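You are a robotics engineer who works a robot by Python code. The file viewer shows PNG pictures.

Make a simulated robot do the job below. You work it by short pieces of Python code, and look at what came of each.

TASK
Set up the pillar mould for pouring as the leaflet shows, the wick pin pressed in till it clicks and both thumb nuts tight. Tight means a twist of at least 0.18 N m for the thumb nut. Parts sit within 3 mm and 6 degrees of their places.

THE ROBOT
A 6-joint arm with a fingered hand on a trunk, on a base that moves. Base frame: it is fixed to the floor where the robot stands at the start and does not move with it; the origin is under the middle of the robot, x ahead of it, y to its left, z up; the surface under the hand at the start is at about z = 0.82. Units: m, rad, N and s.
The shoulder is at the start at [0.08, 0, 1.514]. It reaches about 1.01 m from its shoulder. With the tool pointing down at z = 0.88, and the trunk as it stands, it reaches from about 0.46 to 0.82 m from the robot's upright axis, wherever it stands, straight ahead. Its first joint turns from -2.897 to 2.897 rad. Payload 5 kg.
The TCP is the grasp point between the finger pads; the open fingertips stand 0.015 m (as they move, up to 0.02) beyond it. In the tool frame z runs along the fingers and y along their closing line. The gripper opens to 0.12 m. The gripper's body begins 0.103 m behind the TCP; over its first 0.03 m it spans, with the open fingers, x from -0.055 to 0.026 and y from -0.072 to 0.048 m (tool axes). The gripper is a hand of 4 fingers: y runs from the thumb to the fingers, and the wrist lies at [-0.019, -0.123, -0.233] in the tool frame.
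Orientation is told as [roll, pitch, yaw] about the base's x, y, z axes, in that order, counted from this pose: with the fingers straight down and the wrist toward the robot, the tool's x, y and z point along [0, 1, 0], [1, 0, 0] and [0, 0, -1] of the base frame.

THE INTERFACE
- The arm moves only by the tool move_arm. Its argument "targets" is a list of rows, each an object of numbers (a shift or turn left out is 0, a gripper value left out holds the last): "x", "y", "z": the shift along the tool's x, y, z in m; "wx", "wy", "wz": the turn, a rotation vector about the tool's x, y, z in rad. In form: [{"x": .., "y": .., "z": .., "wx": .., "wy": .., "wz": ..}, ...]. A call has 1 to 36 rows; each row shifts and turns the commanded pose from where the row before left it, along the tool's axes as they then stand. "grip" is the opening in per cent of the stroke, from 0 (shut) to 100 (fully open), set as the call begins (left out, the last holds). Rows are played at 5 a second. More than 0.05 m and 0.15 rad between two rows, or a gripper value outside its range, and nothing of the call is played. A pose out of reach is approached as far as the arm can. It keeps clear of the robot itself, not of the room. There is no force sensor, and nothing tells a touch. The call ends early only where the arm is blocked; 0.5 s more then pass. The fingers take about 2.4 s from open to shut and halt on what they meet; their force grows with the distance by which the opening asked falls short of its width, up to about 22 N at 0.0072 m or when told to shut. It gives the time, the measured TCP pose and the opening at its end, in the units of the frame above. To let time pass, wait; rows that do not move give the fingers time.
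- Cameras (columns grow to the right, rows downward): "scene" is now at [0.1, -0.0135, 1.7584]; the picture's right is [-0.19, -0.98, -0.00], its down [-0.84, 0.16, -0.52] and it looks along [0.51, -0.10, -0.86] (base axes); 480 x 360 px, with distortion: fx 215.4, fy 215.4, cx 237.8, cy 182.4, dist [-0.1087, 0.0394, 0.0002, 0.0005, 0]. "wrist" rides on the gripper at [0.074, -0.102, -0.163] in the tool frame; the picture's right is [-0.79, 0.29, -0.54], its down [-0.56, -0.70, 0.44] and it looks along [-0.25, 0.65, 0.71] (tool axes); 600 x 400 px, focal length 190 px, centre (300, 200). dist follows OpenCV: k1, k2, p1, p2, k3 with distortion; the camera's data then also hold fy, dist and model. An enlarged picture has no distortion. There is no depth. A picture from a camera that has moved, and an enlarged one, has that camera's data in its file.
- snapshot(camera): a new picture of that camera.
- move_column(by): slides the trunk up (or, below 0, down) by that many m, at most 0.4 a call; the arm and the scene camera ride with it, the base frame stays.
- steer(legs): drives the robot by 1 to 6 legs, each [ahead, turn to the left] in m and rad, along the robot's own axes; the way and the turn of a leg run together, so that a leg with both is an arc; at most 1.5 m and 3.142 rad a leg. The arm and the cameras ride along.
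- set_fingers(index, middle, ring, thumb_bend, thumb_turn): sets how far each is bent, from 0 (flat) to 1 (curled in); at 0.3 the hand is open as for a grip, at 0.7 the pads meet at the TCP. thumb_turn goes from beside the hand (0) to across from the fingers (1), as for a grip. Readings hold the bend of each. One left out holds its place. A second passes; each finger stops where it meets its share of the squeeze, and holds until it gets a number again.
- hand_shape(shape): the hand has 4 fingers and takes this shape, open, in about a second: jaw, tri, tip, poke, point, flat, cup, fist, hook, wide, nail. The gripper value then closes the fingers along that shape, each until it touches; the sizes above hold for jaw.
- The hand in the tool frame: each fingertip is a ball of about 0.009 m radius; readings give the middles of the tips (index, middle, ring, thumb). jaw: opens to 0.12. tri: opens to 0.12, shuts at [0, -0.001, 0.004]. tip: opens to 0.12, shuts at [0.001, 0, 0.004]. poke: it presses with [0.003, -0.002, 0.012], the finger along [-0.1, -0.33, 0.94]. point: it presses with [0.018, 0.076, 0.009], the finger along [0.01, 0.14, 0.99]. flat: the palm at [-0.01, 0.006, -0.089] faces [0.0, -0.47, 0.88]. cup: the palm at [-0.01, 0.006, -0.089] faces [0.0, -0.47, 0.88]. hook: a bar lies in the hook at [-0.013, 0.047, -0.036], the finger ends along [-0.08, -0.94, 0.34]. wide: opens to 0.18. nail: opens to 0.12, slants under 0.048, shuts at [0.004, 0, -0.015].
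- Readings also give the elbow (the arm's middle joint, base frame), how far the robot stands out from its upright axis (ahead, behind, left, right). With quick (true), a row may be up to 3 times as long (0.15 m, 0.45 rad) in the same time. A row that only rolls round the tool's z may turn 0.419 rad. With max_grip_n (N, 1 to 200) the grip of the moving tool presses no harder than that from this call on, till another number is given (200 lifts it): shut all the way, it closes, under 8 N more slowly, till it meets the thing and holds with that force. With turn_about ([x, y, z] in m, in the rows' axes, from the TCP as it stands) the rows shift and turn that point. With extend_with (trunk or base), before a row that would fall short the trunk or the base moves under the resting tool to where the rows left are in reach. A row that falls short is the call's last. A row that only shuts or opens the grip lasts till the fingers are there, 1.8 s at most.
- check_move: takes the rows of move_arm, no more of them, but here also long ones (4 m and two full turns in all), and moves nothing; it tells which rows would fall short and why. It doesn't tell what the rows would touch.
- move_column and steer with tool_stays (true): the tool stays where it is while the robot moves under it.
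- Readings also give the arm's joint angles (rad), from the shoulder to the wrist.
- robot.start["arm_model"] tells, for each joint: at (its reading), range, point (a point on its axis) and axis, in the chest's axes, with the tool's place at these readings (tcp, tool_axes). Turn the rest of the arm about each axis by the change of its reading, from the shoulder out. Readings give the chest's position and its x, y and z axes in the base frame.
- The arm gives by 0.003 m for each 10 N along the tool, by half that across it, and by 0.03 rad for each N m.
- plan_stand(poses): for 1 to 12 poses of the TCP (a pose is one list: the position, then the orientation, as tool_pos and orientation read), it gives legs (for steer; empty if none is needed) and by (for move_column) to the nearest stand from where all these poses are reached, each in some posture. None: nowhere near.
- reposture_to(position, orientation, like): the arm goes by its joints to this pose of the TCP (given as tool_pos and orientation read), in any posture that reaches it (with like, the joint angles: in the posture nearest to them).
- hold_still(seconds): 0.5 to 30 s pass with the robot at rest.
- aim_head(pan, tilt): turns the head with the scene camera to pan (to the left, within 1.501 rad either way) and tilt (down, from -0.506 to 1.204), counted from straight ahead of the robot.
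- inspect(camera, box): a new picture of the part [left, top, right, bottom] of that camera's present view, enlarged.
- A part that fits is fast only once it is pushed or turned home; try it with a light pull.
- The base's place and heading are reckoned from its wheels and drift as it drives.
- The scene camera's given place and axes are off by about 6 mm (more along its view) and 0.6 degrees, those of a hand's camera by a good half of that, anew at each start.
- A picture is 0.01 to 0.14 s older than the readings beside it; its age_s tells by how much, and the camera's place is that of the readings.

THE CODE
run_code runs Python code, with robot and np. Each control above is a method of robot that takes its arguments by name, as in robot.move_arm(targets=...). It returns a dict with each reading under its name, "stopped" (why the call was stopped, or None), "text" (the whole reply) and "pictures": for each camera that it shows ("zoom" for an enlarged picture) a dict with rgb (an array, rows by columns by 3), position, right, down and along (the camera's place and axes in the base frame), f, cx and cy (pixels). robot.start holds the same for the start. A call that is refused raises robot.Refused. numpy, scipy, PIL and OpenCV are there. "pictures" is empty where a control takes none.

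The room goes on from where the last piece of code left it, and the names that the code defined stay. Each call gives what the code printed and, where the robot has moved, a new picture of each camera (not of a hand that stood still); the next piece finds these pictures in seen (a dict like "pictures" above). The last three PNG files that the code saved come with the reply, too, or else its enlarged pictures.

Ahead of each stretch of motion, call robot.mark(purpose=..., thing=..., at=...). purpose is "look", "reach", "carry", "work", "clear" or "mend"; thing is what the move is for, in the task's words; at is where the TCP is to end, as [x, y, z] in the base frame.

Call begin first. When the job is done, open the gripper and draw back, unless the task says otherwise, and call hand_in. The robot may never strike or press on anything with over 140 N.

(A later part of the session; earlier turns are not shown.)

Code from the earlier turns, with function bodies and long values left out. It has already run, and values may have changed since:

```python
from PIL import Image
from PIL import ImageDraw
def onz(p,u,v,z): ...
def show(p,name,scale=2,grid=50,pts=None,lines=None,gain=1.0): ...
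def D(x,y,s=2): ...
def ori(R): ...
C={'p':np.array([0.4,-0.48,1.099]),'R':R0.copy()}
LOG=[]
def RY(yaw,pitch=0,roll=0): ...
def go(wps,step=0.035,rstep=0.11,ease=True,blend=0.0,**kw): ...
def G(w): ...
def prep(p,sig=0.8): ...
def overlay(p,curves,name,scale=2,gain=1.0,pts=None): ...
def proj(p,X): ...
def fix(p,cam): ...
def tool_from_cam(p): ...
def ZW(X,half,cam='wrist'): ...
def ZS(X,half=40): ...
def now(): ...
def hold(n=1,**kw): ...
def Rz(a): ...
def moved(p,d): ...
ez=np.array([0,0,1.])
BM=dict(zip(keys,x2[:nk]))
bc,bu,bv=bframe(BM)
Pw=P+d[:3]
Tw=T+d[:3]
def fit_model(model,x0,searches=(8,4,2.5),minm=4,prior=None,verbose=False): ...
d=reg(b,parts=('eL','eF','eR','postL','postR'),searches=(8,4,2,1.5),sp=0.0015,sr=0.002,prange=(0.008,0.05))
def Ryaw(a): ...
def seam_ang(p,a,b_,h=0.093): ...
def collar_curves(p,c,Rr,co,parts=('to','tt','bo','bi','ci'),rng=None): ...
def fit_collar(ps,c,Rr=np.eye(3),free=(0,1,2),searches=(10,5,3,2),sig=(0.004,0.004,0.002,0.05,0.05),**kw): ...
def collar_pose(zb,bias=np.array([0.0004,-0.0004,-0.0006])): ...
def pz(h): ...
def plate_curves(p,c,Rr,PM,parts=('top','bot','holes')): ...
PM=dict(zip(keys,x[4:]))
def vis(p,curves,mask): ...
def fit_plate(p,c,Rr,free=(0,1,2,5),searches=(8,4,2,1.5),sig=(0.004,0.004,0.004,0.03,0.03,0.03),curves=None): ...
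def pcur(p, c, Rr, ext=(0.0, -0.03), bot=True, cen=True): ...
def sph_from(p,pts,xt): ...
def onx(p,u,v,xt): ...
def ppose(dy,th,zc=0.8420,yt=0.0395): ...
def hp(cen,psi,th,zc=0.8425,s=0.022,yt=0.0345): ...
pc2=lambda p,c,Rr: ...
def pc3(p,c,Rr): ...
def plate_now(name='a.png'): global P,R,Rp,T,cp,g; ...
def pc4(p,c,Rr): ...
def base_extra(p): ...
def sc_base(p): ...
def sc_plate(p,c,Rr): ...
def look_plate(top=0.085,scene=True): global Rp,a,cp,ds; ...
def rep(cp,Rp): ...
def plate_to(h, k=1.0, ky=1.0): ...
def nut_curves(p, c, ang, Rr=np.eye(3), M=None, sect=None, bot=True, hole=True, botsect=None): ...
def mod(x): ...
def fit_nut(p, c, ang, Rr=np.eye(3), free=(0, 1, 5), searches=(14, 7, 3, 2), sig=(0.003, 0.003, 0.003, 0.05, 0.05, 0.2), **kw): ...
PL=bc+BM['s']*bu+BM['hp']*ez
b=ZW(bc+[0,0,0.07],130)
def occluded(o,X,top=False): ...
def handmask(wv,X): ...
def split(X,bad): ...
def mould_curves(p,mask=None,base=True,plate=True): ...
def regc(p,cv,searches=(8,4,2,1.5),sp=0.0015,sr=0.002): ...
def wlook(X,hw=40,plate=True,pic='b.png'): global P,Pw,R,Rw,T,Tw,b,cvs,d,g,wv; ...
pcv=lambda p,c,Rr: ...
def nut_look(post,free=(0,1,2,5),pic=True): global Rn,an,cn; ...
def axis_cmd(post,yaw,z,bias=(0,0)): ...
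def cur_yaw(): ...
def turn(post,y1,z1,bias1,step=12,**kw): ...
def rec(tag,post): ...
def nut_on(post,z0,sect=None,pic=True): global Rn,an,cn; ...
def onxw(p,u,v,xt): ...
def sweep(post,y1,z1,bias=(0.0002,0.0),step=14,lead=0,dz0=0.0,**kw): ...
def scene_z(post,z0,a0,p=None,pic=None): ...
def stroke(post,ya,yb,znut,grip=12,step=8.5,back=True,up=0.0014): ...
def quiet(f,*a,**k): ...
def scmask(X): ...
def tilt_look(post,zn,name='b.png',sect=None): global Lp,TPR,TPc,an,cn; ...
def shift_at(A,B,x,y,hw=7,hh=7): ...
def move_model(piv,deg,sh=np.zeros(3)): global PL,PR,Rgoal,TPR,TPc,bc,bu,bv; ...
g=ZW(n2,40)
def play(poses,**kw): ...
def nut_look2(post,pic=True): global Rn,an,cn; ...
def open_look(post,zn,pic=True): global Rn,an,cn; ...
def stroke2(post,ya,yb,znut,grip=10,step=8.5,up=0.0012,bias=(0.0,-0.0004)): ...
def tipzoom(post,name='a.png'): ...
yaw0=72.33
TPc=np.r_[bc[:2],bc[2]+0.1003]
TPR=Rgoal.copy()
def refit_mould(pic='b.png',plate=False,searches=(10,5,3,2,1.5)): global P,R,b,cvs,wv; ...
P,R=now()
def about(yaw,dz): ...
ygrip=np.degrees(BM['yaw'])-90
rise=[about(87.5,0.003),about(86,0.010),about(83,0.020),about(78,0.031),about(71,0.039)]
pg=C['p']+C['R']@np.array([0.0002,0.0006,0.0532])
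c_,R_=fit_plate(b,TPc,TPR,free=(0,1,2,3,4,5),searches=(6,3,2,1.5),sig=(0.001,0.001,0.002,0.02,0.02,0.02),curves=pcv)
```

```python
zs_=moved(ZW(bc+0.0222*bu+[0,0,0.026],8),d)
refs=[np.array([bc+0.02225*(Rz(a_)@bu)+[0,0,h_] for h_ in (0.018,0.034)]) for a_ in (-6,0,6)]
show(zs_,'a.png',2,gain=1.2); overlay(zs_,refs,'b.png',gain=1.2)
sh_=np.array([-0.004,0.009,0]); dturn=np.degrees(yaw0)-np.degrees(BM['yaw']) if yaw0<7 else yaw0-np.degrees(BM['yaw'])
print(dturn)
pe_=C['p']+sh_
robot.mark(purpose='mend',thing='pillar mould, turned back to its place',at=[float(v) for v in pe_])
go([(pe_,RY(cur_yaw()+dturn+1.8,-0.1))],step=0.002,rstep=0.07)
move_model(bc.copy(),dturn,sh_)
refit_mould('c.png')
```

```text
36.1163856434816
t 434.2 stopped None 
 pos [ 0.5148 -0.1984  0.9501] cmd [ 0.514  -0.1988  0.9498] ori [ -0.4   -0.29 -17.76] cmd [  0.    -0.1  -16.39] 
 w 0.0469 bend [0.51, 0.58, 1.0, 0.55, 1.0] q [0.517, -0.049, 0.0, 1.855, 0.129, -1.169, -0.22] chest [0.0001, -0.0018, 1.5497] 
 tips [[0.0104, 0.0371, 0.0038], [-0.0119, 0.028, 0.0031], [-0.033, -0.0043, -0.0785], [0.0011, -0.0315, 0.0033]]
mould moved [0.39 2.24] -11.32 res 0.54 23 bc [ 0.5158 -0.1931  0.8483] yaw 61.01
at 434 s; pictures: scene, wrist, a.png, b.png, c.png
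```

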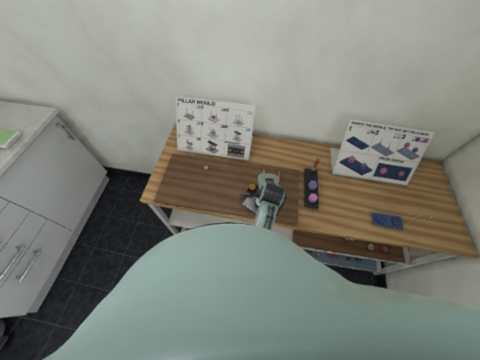

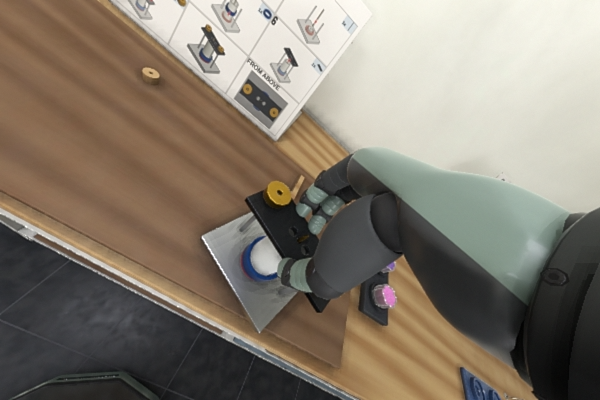

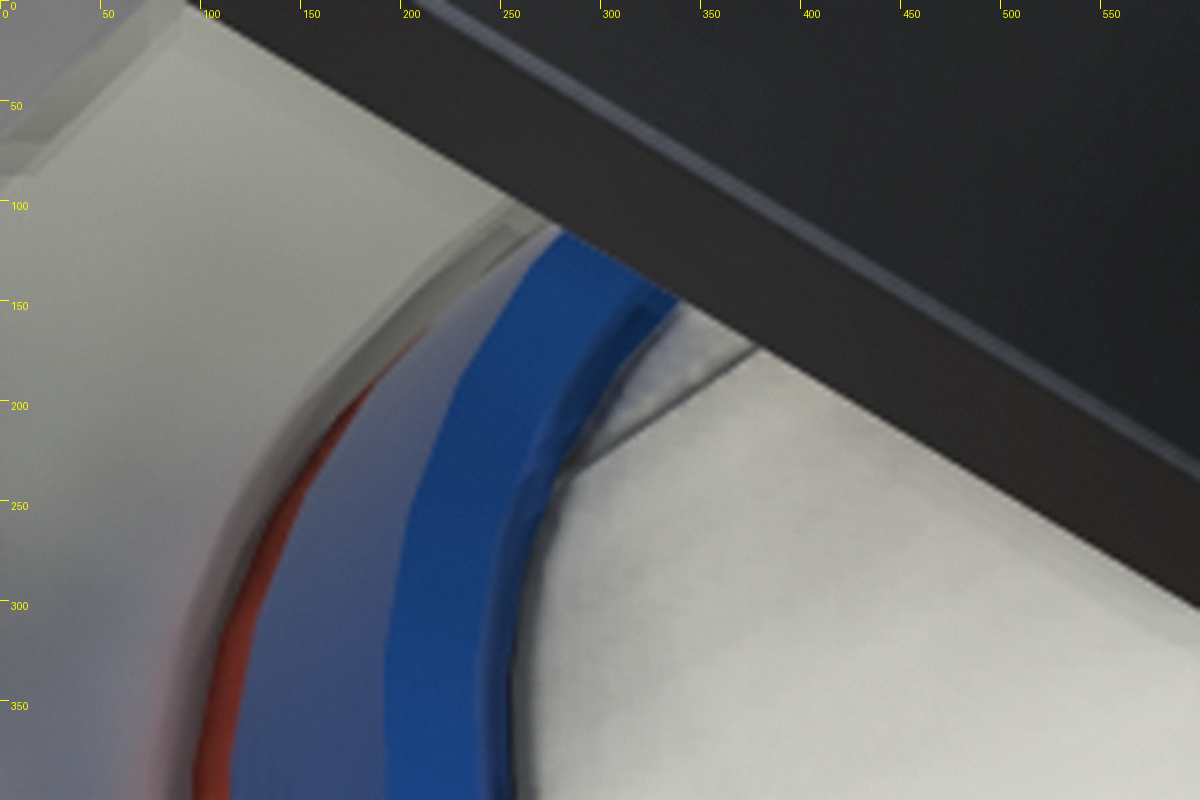

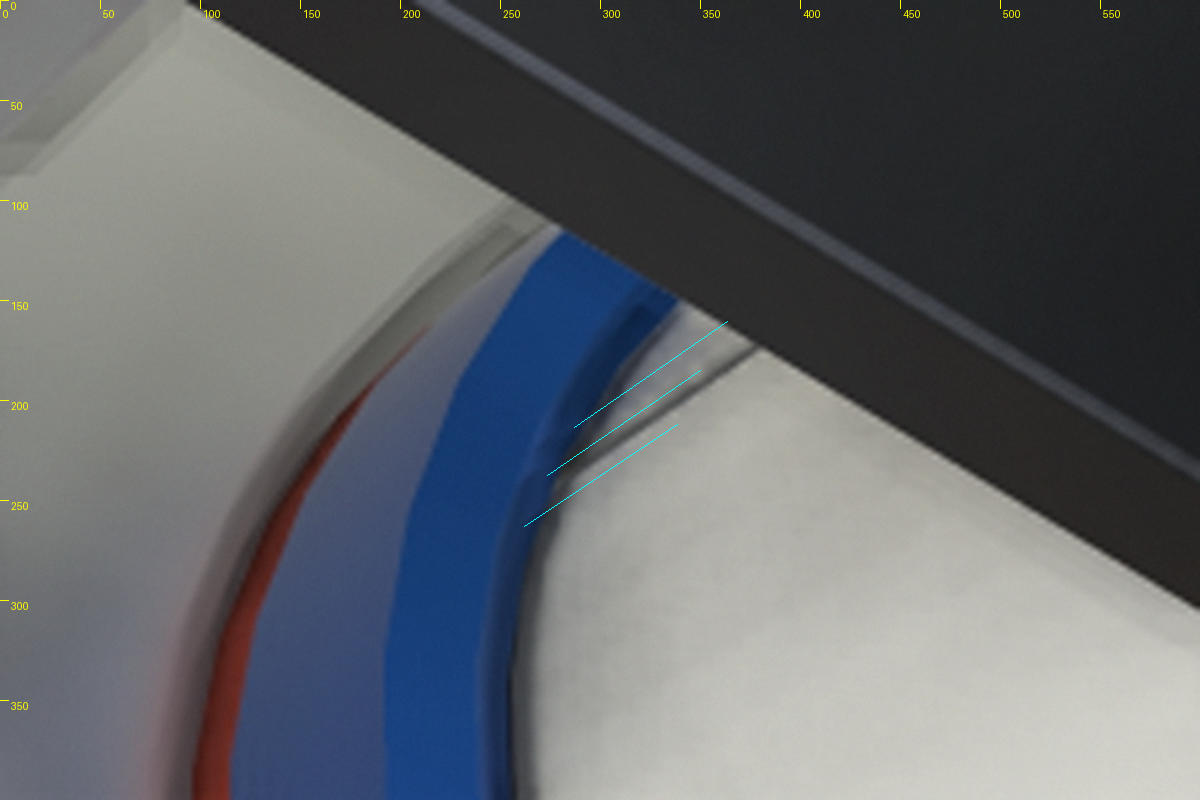

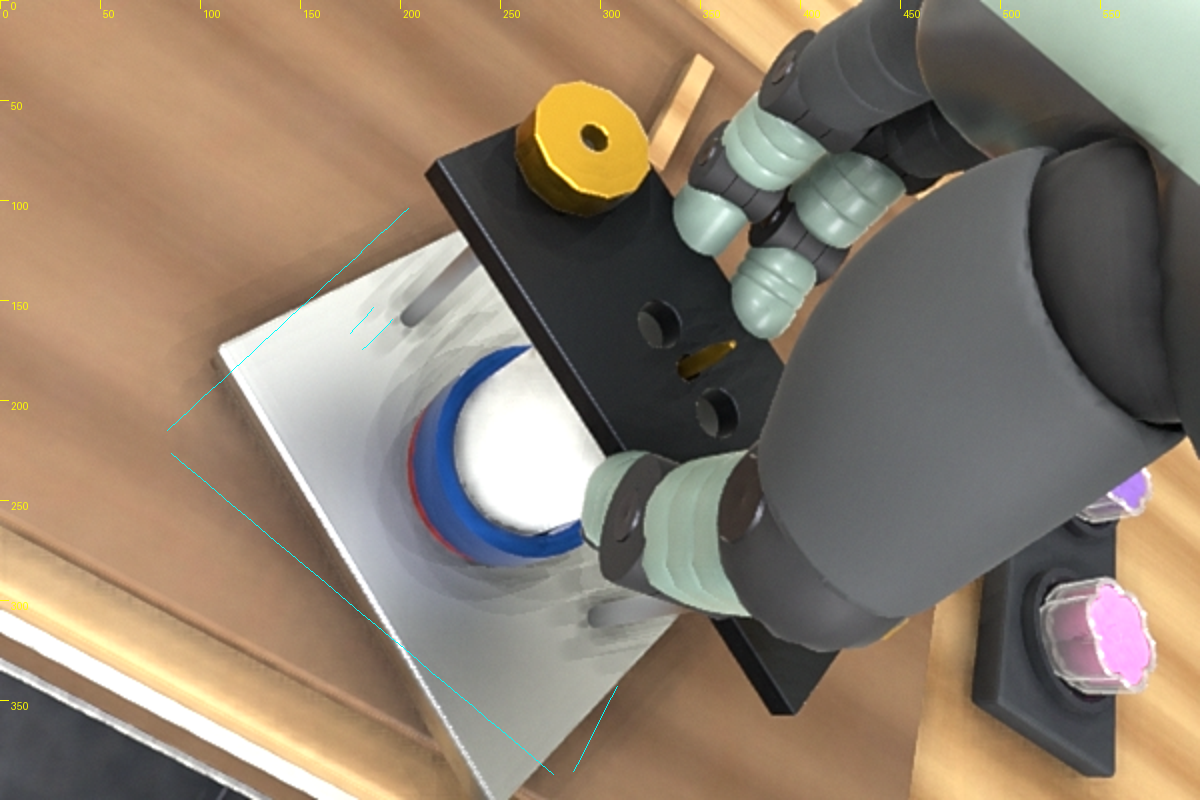

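```python
wv=robot.snapshot(camera='wrist')['pictures']['wrist']; P,R=tool_from_cam(wv); wv=fix(wv,'wrist')
print(P,np.degrees(ori(R)))
# corners of the base's top, clicked in the last picture
for nm,uv in (('far-left',(219,347)),('near',(495,803))):
    print(nm,onz(b,*D(*uv),bc[2]))
for nm,uv in (('postL',(409,319)),('postR',(597,617))):
    print(nm,onz(b,*D(*uv),bc[2]))
A_=onz(b,*D(409,319),bc[2]);B_=onz(b,*D(597,617),bc[2]); v_=A_-B_; print((A_+B_)/2,np.degrees(np.arctan2(v_[1],v_[0])),np.linalg.norm(v_))
move_model(bc.copy(),np.degrees(np.arctan2(v_[1],v_[0])-BM['yaw']),np.r_[((A_+B_)/2-bc)[:2],0])
refit_mould('a.png')
cor=bc-BM['a']*bu+BM['b']*bv; print('corner',cor)
show(ZW(cor,40),'b.png',2,gain=1.3); show(ZS(bc+[0,0,0.04],36),'c.png',2,gain=1.3)
```

```text
[ 0.5158 -0.199   0.9499] [ -0.3368  -0.2281 -17.8342]
far-left [ 0.5325 -0.1148  0.8483]
near [ 0.4345 -0.2101  0.8483]
postL [ 0.5538 -0.1623  0.8483]
postR [ 0.4797 -0.2347  0.8483]
[ 0.5167 -0.1985  0.8483] 44.34622268304329 0.1035946536716338
mould moved [0.22 0.37] -0.27 res 0.14 88 bc [ 0.517  -0.1981  0.8483] yaw 44.08
corner [ 0.5014 -0.2821  0.8483]
at 434 s; pictures: a.png, b.png, c.png
```

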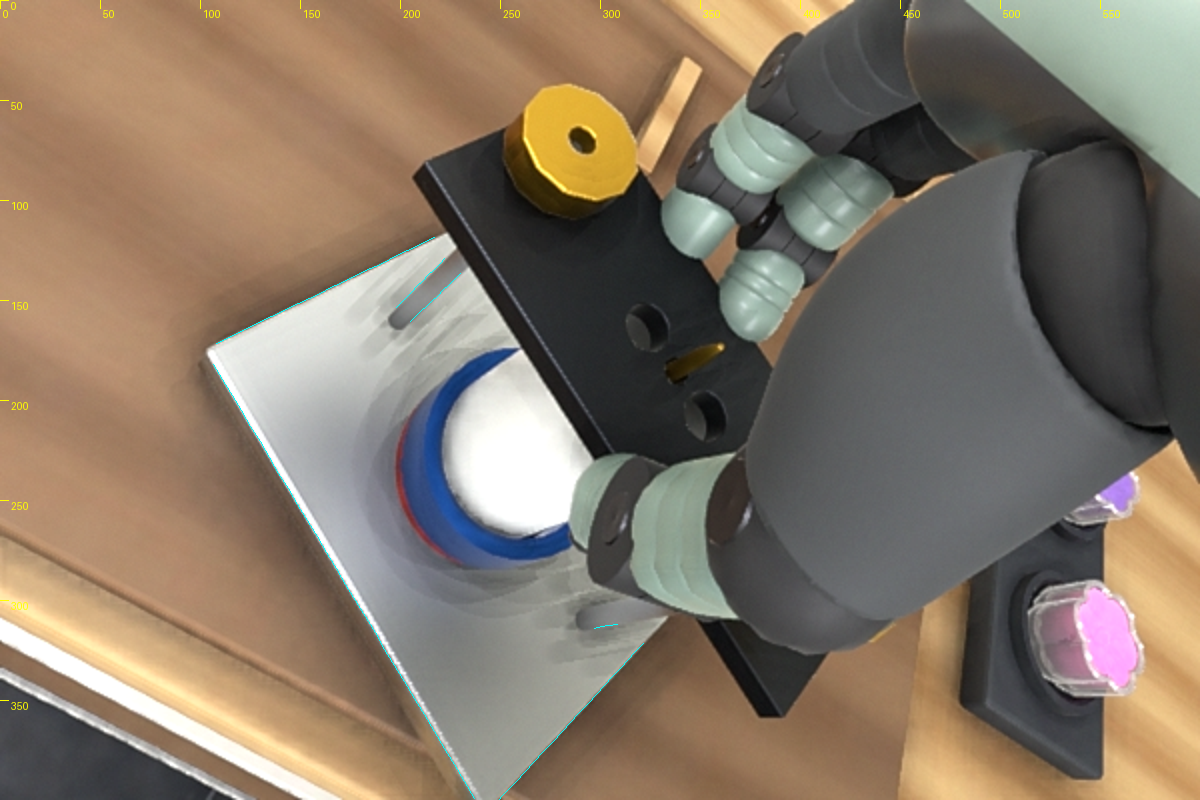

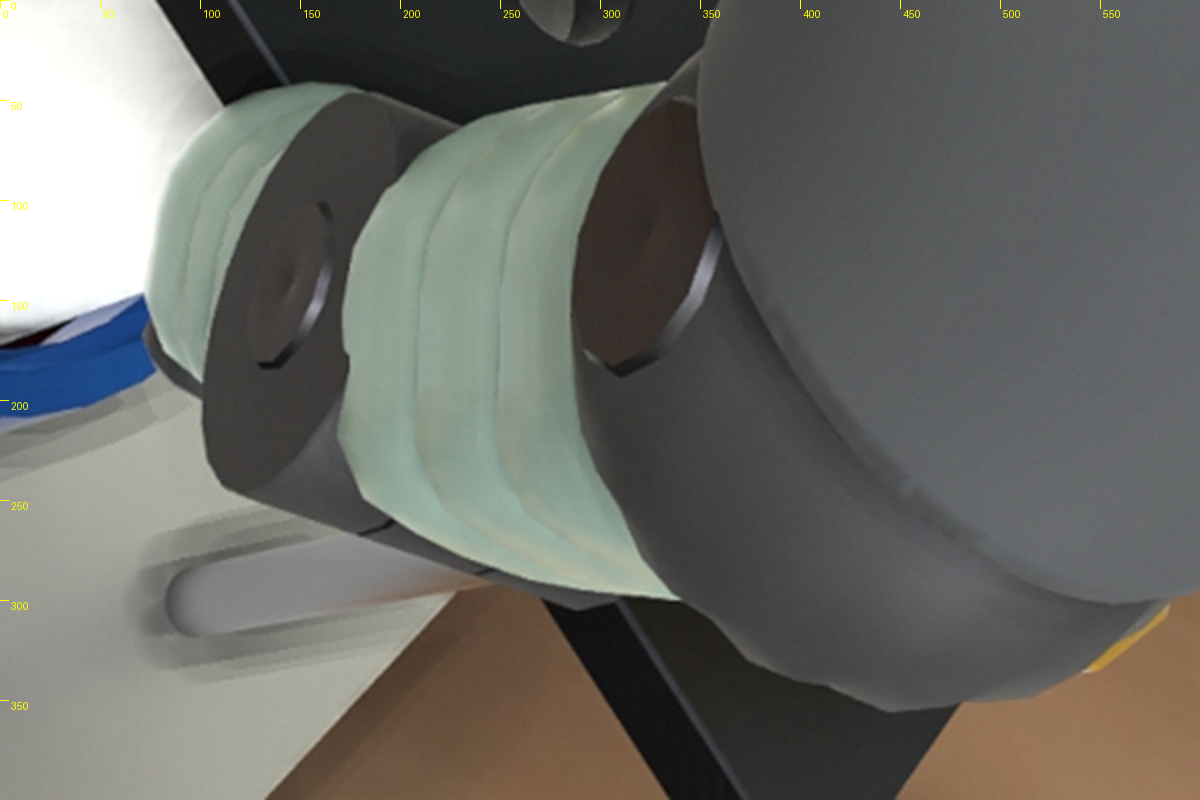

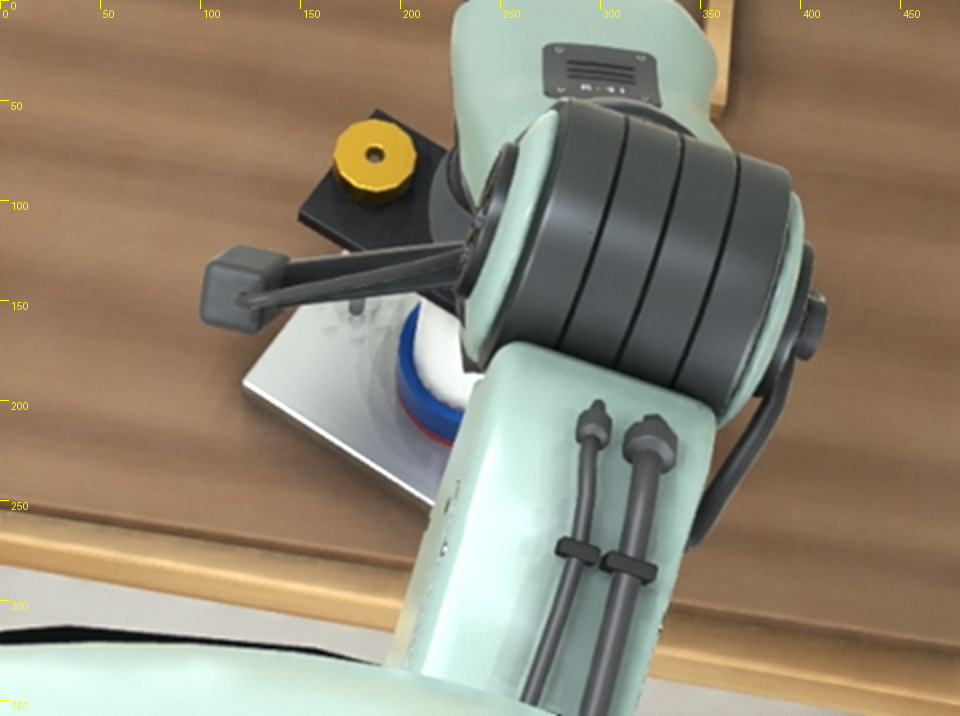

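```python
wlook(bc+[0,0,0.1],60,plate=False,pic=None)
Lp=[(X-TPc)@TPR for X in mould_curves(b,lambda X:handmask(wv,X),base=False)]
c_,R_=fit_plate(b,TPc,TPR,free=(0,1,2,3,4,5),searches=(6,3,2,1.5),sig=(0.001,0.001,0.002,0.05,0.05,0.02),curves=pcv)
print('plate-bc',((c_-bc)*1000).round(2),'in tool',((c_-Pw)@Rw*1000).round(1))
def ballc(p,c,r=0.009):
    v=c-p['position']; v/=np.linalg.norm(v); e1=np.cross(v,ez); e1/=np.linalg.norm(e1); e2=np.cross(v,e1)
    t=np.linspace(0,2*np.pi,40); return c+r*(np.outer(np.cos(t),e1)+np.outer(np.sin(t),e2))
pcs=plate_curves(g,c_,R_,PM,('top','bot','pA','pB'))
overlay(g,pcs+[ballc(g,Tw[k]) for k in (0,1,3)],'a.png',gain=1.6)
show(g,'b.png',2,gain=1.8)
print(((Tw-c_)@R_*1000).round(1))
```

```text
reg [ 0.01  0.13  0.37 -0.21  0.29 -0.05] 0.12 86
 Pw-cmd [ 1.77 -0.06  0.42] ori [ -0.35  -0.22 -17.84]
 plate [ 0.5171 -0.1984  0.9492] yaw 44.48 n [-0.0216  0.0222  0.9995] 0.09 46 [ 0.32  0.09  0.37 12.   14.23  8.45]
plate-bc [  0.15  -0.24 100.91] in tool [0.9 1.1 1. ]
[[ 25.1 -27.4  -3.6]
 [  1.1 -29.7  -2.8]
 [-32.3 -12.9  79.3]
 [-15.   29.   -1.5]]
at 434 s; pictures: a.png, b.png
```

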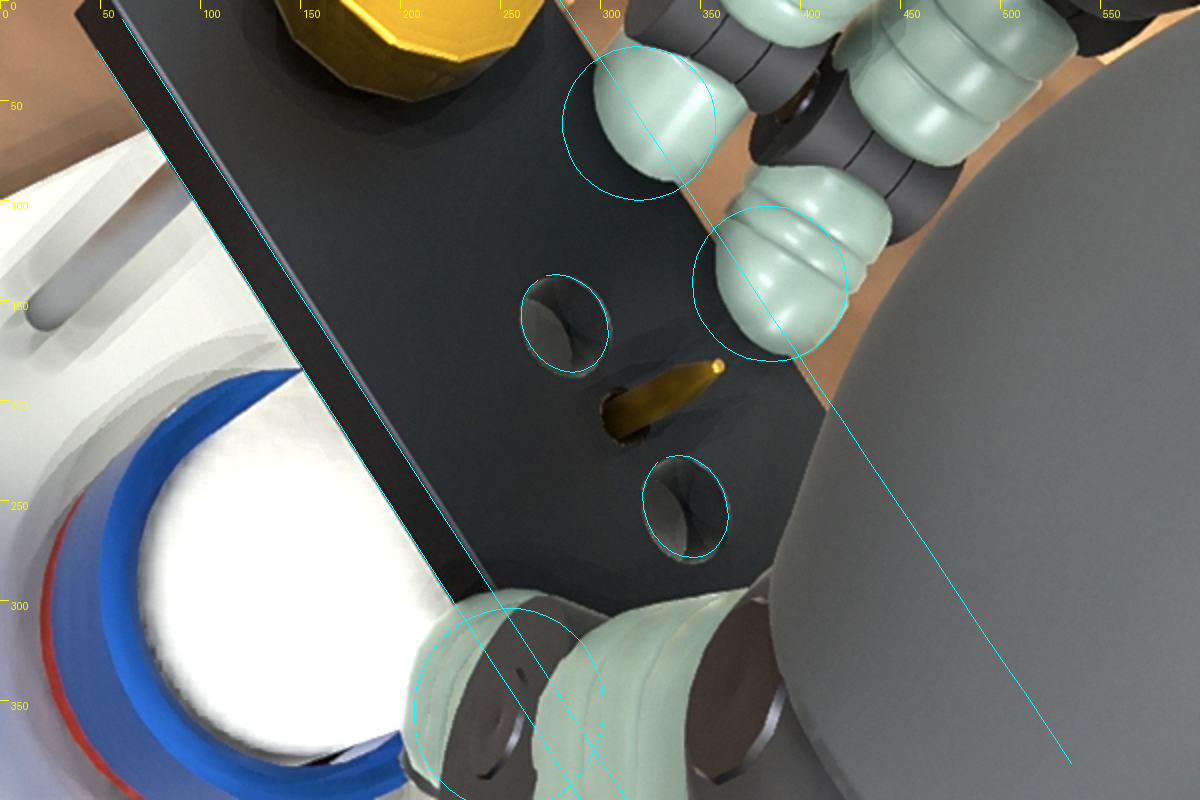

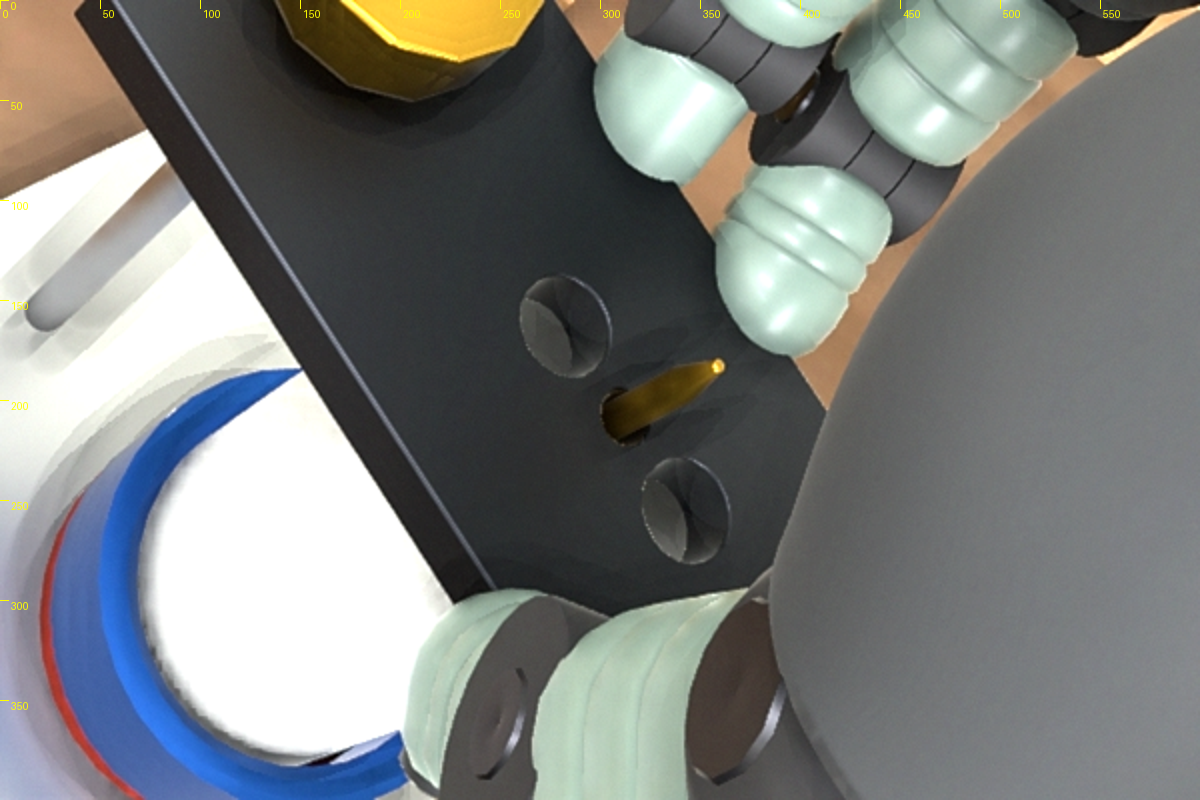

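```python
def find_mould(dlist,pic='a.png'):
    global wv,P,R,b,cvs
    wv=robot.snapshot(camera='wrist')['pictures']['wrist']; P,R=tool_from_cam(wv); wv=fix(wv,'wrist')
    b=ZW(bc+[0,0,0.07],135); prep(b); best=None
    for dg in dlist:
        c0=bc.copy(); move_model(c0,dg); cv_=mould_curves(b,lambda X:handmask(wv,X),plate=False); move_model(c0,-dg)
        f=lambda x:[c0+(X-c0)@Rz(np.degrees(x[2])).T+[x[0],x[1],0] for X in cv_]
        try: x,e,n=fit_model(lambda x:[(b,X,None,0) for X in f(x)],np.zeros(3),(10,5,3,2,1.5),minm=3)
        except Exception as ex: continue
        if best is None or n/(e+0.3)>best[0]: best=(n/(e+0.3),dg,x,e,n,f(x))
    _,dg,x,e,n,cv_=best
    move_model(bc.copy(),dg+np.degrees(x[2]),np.array([x[0],x[1],0]))
    if pic: overlay(b,cv_,pic,gain=1.4)
    print('mould turned',round(dg+np.degrees(x[2]),2),'shift',(x[:2]*1000).round(2),'res',round(e,2),n,'bc',bc,'yaw',round(np.degrees(BM['yaw']),2))
def grip_state(pic='b.png'):
    global Lp
    quiet(wlook,bc+[0,0,0.1],60,plate=False,pic=None)
    Lp=[(X-TPc)@TPR for X in mould_curves(b,lambda X:handmask(wv,X),base=False)]
    c_,R_=fit_plate(b,TPc,TPR,free=(0,1,2,3,4,5),searches=(6,3,2,1.5),sig=(0.001,0.001,0.002,0.05,0.05,0.02),curves=pcv)
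    print('plate-bc',((c_-bc)*1000).round(2),'tips on plate',((Tw-c_)@R_*1000).round(1)[[0,1,3]].tolist(),'yaw err',round(np.degrees(ori(Rw))[2]-cur_yaw(),2))
    show(g,pic,2,gain=1.8)
go([(C['p']+[0,0,-0.0004],RY(cur_yaw()+14,-0.1))],rstep=0.06)
find_mould((0,4,8,12,15)); grip_state()
```

```text
t 435.7 stopped None 
 pos [ 0.5128 -0.198   0.9513] cmd [ 0.514  -0.1988  0.9494] ori [-0.63 -0.4  -3.84] cmd [ 0.   -0.1  -2.39] 
 w 0.0489 bend [0.5, 0.59, 1.0, 0.54, 0.99] q [0.59, -0.017, 0.0, 1.82, 0.321, -1.23, -0.546] chest [-0.0003, -0.0016, 1.5498] 
 tips [[0.0099, 0.0388, 0.0044], [-0.0119, 0.0267, 0.0034], [-0.033, -0.0043, -0.0785], [0.0034, -0.0335, 0.003]]
mould turned 7.43 shift [-1.24  3.06] res 0.17 113 bc [ 0.5157 -0.1951  0.8483] yaw 51.51
 plate [ 0.5156 -0.1949  0.9494] yaw 51.9 n [-0.0262  0.0179  0.9995] 0.13 47 [ 0.25  0.22  0.23 13.75 14.47  9.58]
plate-bc [ -0.11   0.15 101.1 ] tips on plate [[26.6, -27.6, -4.3], [1.8, -29.9, -3.2], [-19.6, 28.4, -1.6]] yaw err -1.36
at 436 s; pictures: scene, wrist, a.png, b.png
```

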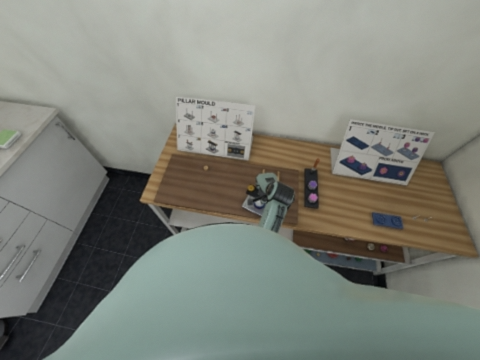

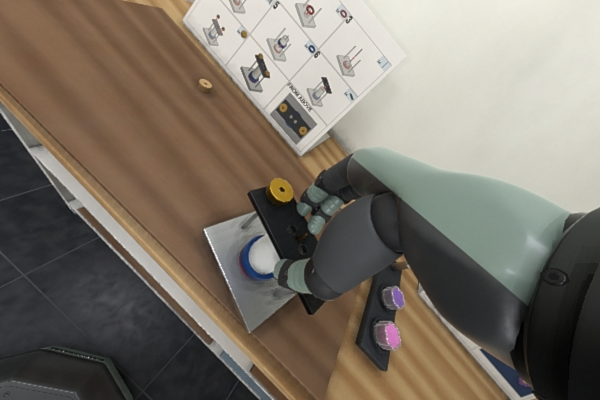

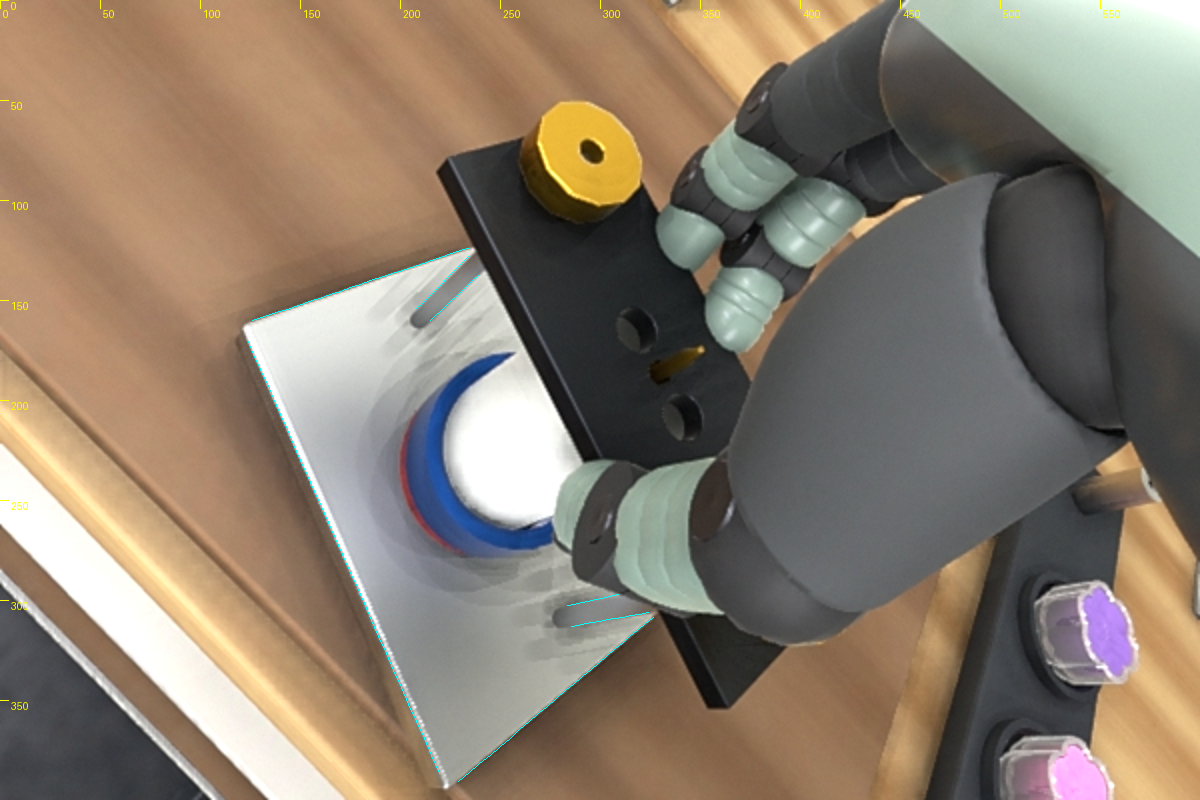

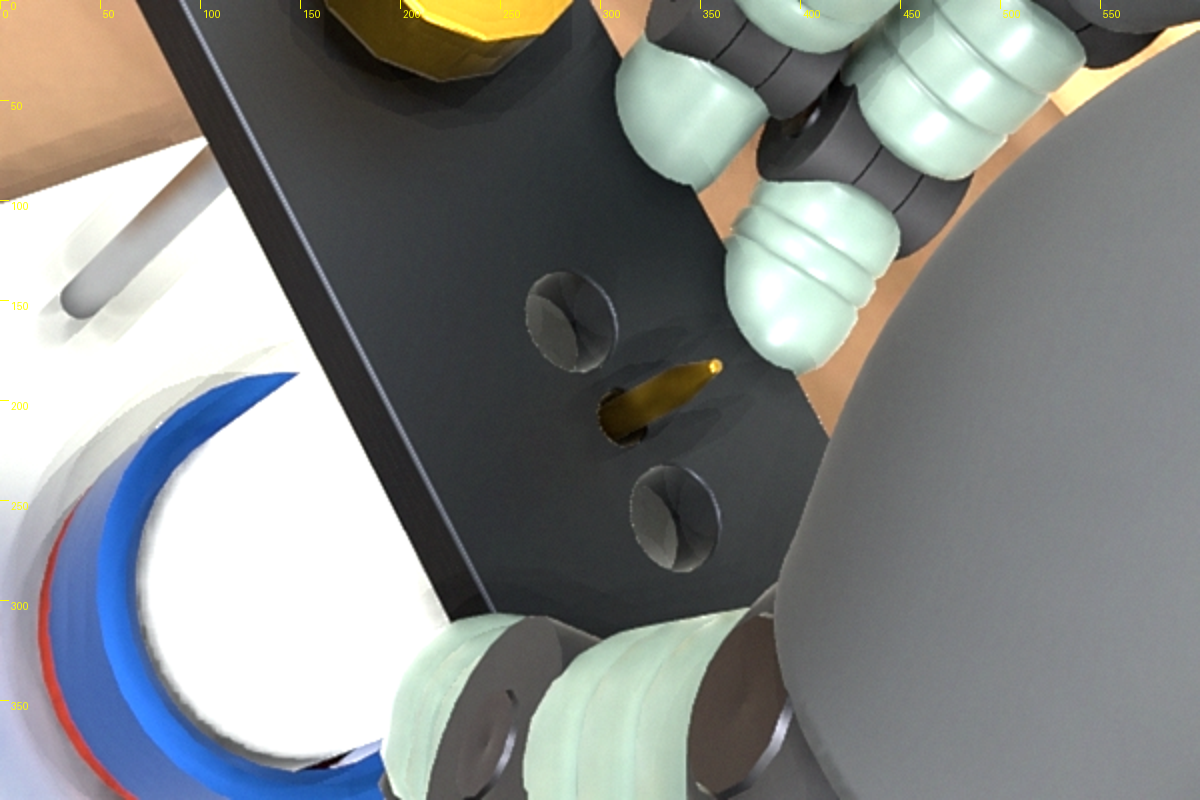

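```python
zt_=moved(ZW((Tw[0]+Tw[1])/2,24),d)
c_,R_=quiet(fit_plate,b,TPc,TPR,free=(0,1,2,3,4,5),searches=(6,3,2,1.5),sig=(0.001,0.001,0.002,0.05,0.05,0.02),curves=pcv)
overlay(zt_,plate_curves(zt_,c_,R_,PM,('top',))+[ballc(zt_,Tw[k]) for k in (0,1)],'a.png',gain=2.0)
show(ZS(C['p'],22),'b.png',2,gain=1.4)
ims=[]
for k in (-5,-4,-3,-2,-1):
    r_=LOG[k][2]; p_=fix(r_['pictures']['wrist'],'wrist'); Pq,Rq_=tool_from_cam(p_)
    Tq=Pq+np.array(r_['fingertips'])@Rq_.T
    im=Image.fromarray(np.clip(np.asarray(p_['rgb'])*1.3,0,255).astype(np.uint8)).crop((270,170,370,310)).resize((400,560),Image.BICUBIC); dr=ImageDraw.Draw(im)
    for j in (0,1,3): dr.line([((u+.5-270)*4,(v+.5-170)*4) for u,v in proj(p_,ballc(p_,Tq[j]))],fill=(0,255,255))
    dr.text((5,5),str(r_['t']),fill=(255,255,0)); ims.append(np.array(im))
Image.fromarray(np.hstack(ims[1:])).save('c.png')
```

```text
Traceback (most recent call last):
  File "code182", line 7, in <module>
    r_=LOG[k][2]; p_=fix(r_['pictures']['wrist'],'wrist'); Pq,Rq_=tool_from_cam(p_)
                         ~~~~~~~~~~~~~~^^^^^^^^^
KeyError: 'wrist'
at 436 s; pictures: a.png, b.png
```

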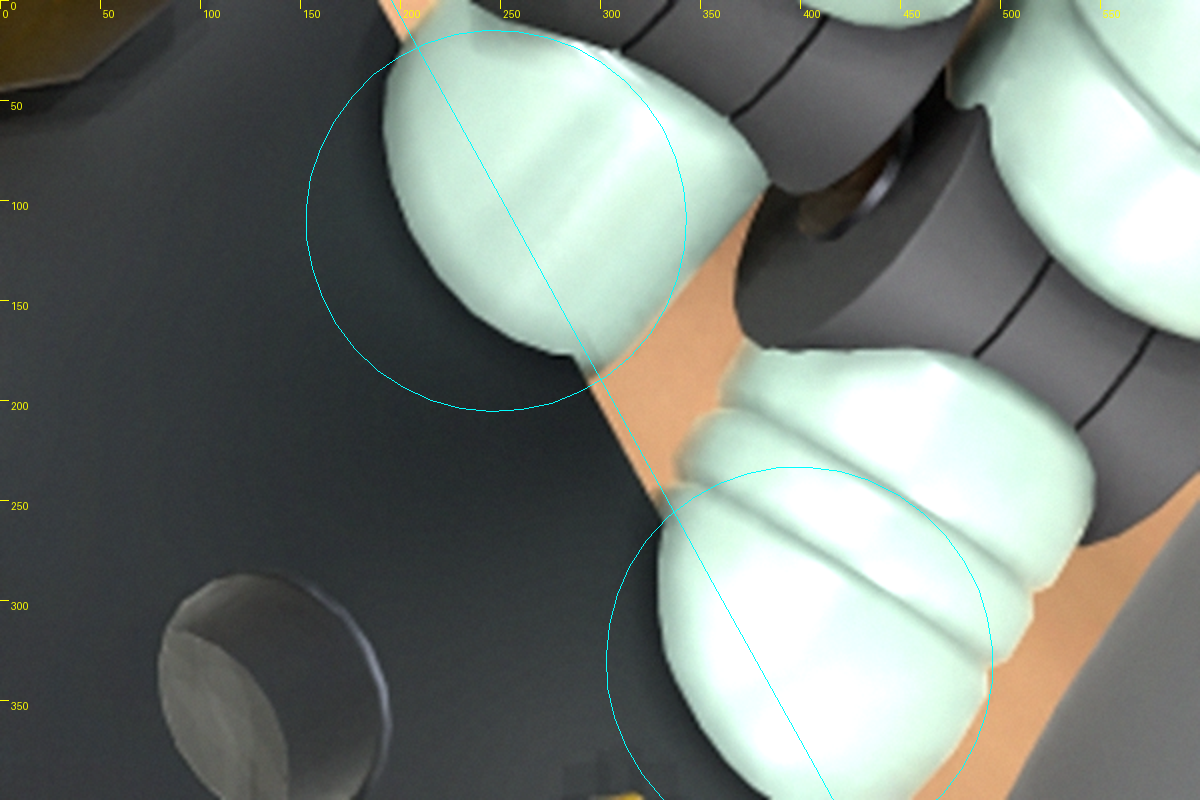

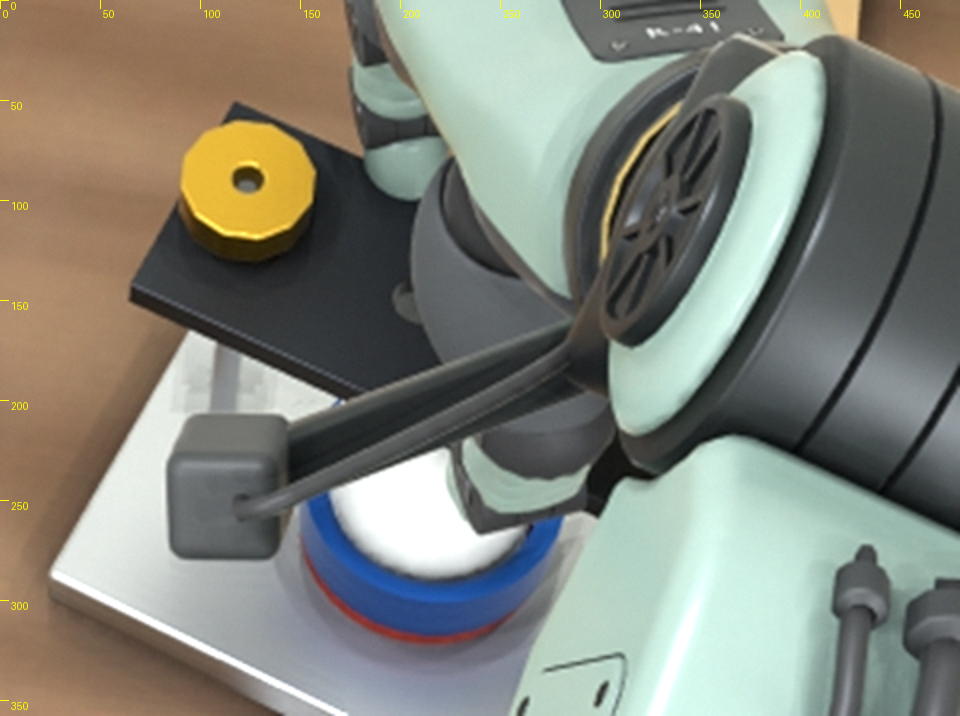

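```python
go([(C['p']+[-0.0005,-0.0015,-0.0006],RY(cur_yaw()+20,-0.1))],rstep=0.06)
find_mould((4,8,12,16,20)); grip_state()
```

```text
t 437.6 stopped None 
 pos [ 0.5139 -0.1992  0.9484] cmd [ 0.5135 -0.2003  0.9488] ori [-0.46 -0.11 16.16] cmd [-0.   -0.1  17.61] 
 w 0.0505 bend [0.49, 0.6, 1.0, 0.55, 0.97] q [0.665, 0.066, 0.0, 1.724, 0.517, -1.395, -0.937] chest [-0.0003, -0.0015, 1.5497] 
 tips [[0.01, 0.0402, 0.0051], [-0.0108, 0.0243, 0.0029], [-0.033, -0.0043, -0.0785], [0.0085, -0.036, 0.0041]]
mould turned 12.91 shift [-2.74  2.45] res 0.19 107 bc [ 0.513  -0.1926  0.8483] yaw 64.42
 plate [ 0.5131 -0.1926  0.9495] yaw 64.99 n [-0.0368  0.0078  0.9993] 0.12 55 [ 0.09  0.32  0.3  15.9  12.31  9.56]
plate-bc [  0.07   0.   101.22] tips on plate [[27.7, -27.9, -6.9], [1.6, -29.6, -4.4], [-23.4, 28.6, -3.5]] yaw err -1.6
at 438 s; pictures: scene, wrist, a.png, b.png
```

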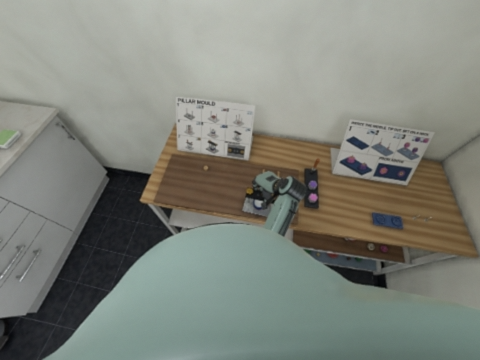

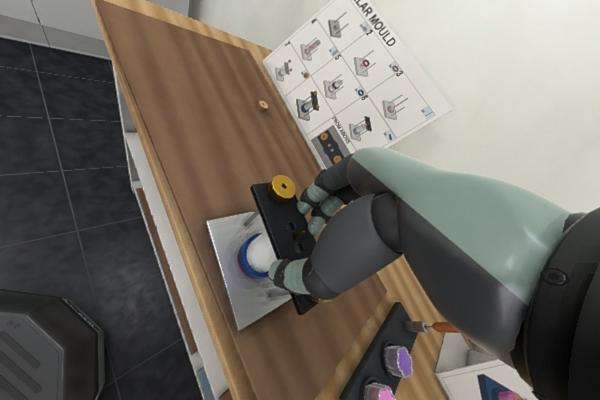

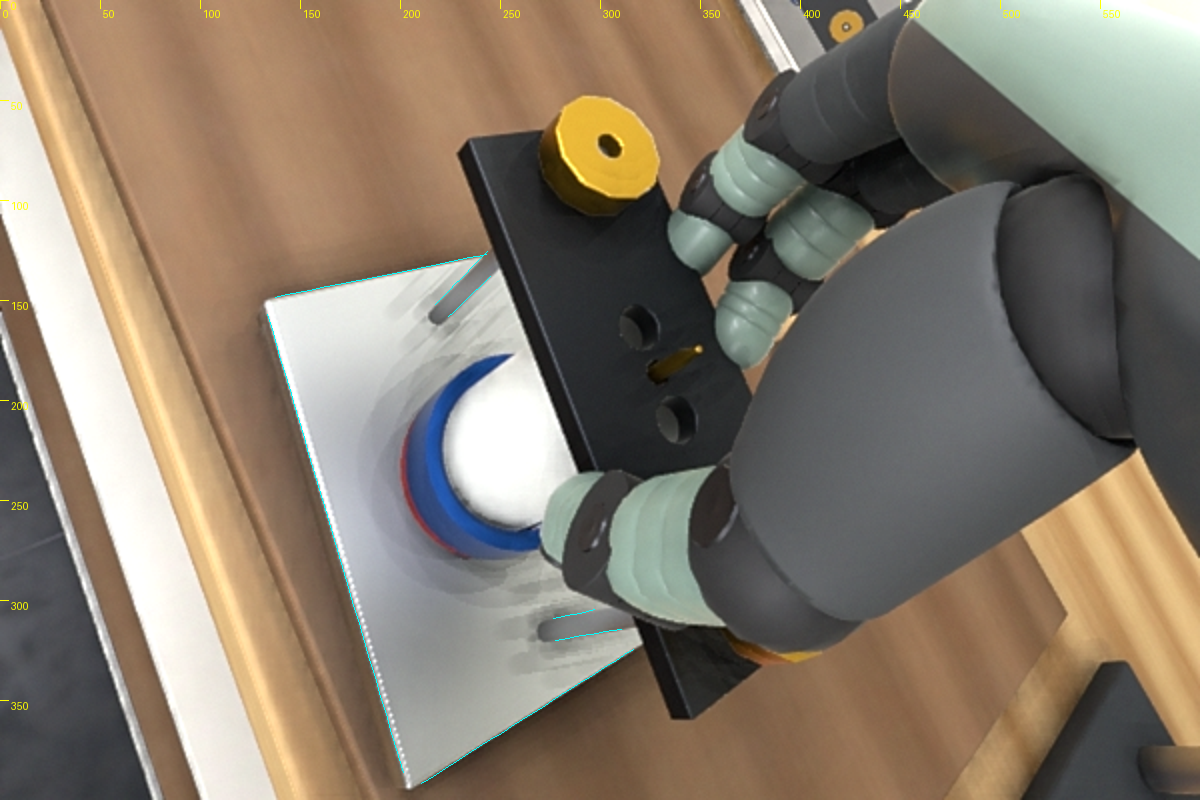

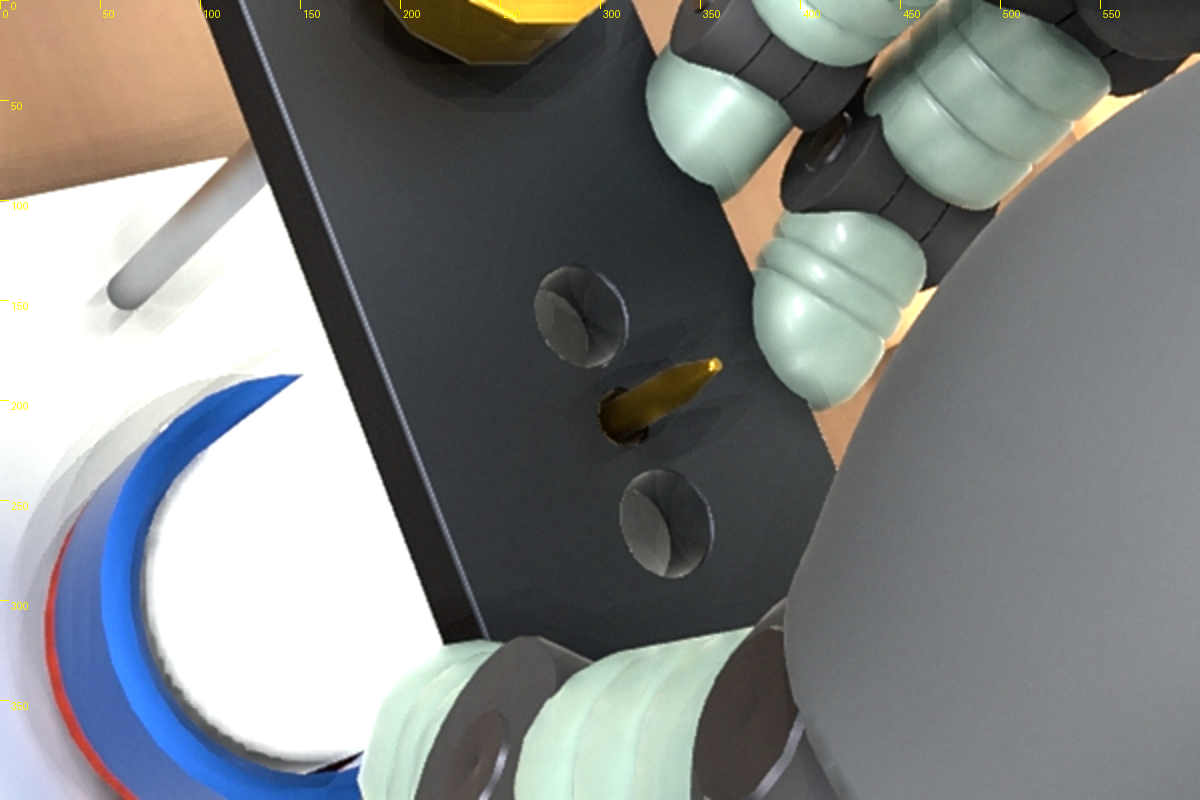

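```python
go([(C['p']+[0.003,-0.005,0.0],RY(cur_yaw()+9,-0.1))],rstep=0.05,step=0.002)
find_mould((2,5,8,11)); grip_state()
```

```text
t 439.0 stopped None 
 pos [ 0.5141 -0.2019  0.9495] cmd [ 0.5165 -0.2053  0.9488] ori [-0.29  0.17 25.27] cmd [ 0.   -0.1  26.61] 
 w 0.051 bend [0.49, 0.61, 1.0, 0.55, 0.96] q [0.686, 0.122, 0.0, 1.655, 0.574, -1.48, -1.091] chest [-0.0002, 0.0001, 1.5495] 
 tips [[0.01, 0.0402, 0.0051], [-0.0106, 0.0255, 0.0018], [-0.033, -0.0043, -0.0785], [0.0109, -0.0359, 0.0042]]
mould turned 5.93 shift [-1.56 -0.69] res 0.15 106 bc [ 0.5114 -0.1933  0.8483] yaw 70.36
 plate [ 0.5114 -0.1935  0.9495] yaw 71.2 n [-0.0381 -0.003   0.9993] 0.12 58 [ 0.12  0.31  0.37 15.15 11.13  8.59]
plate-bc [ -0.04  -0.2  101.15] tips on plate [[27.2, -27.2, -7.3], [2.3, -31.1, -3.7], [-24.9, 28.1, -3.5]] yaw err -1.5
at 439 s; pictures: scene, wrist, a.png, b.png
```

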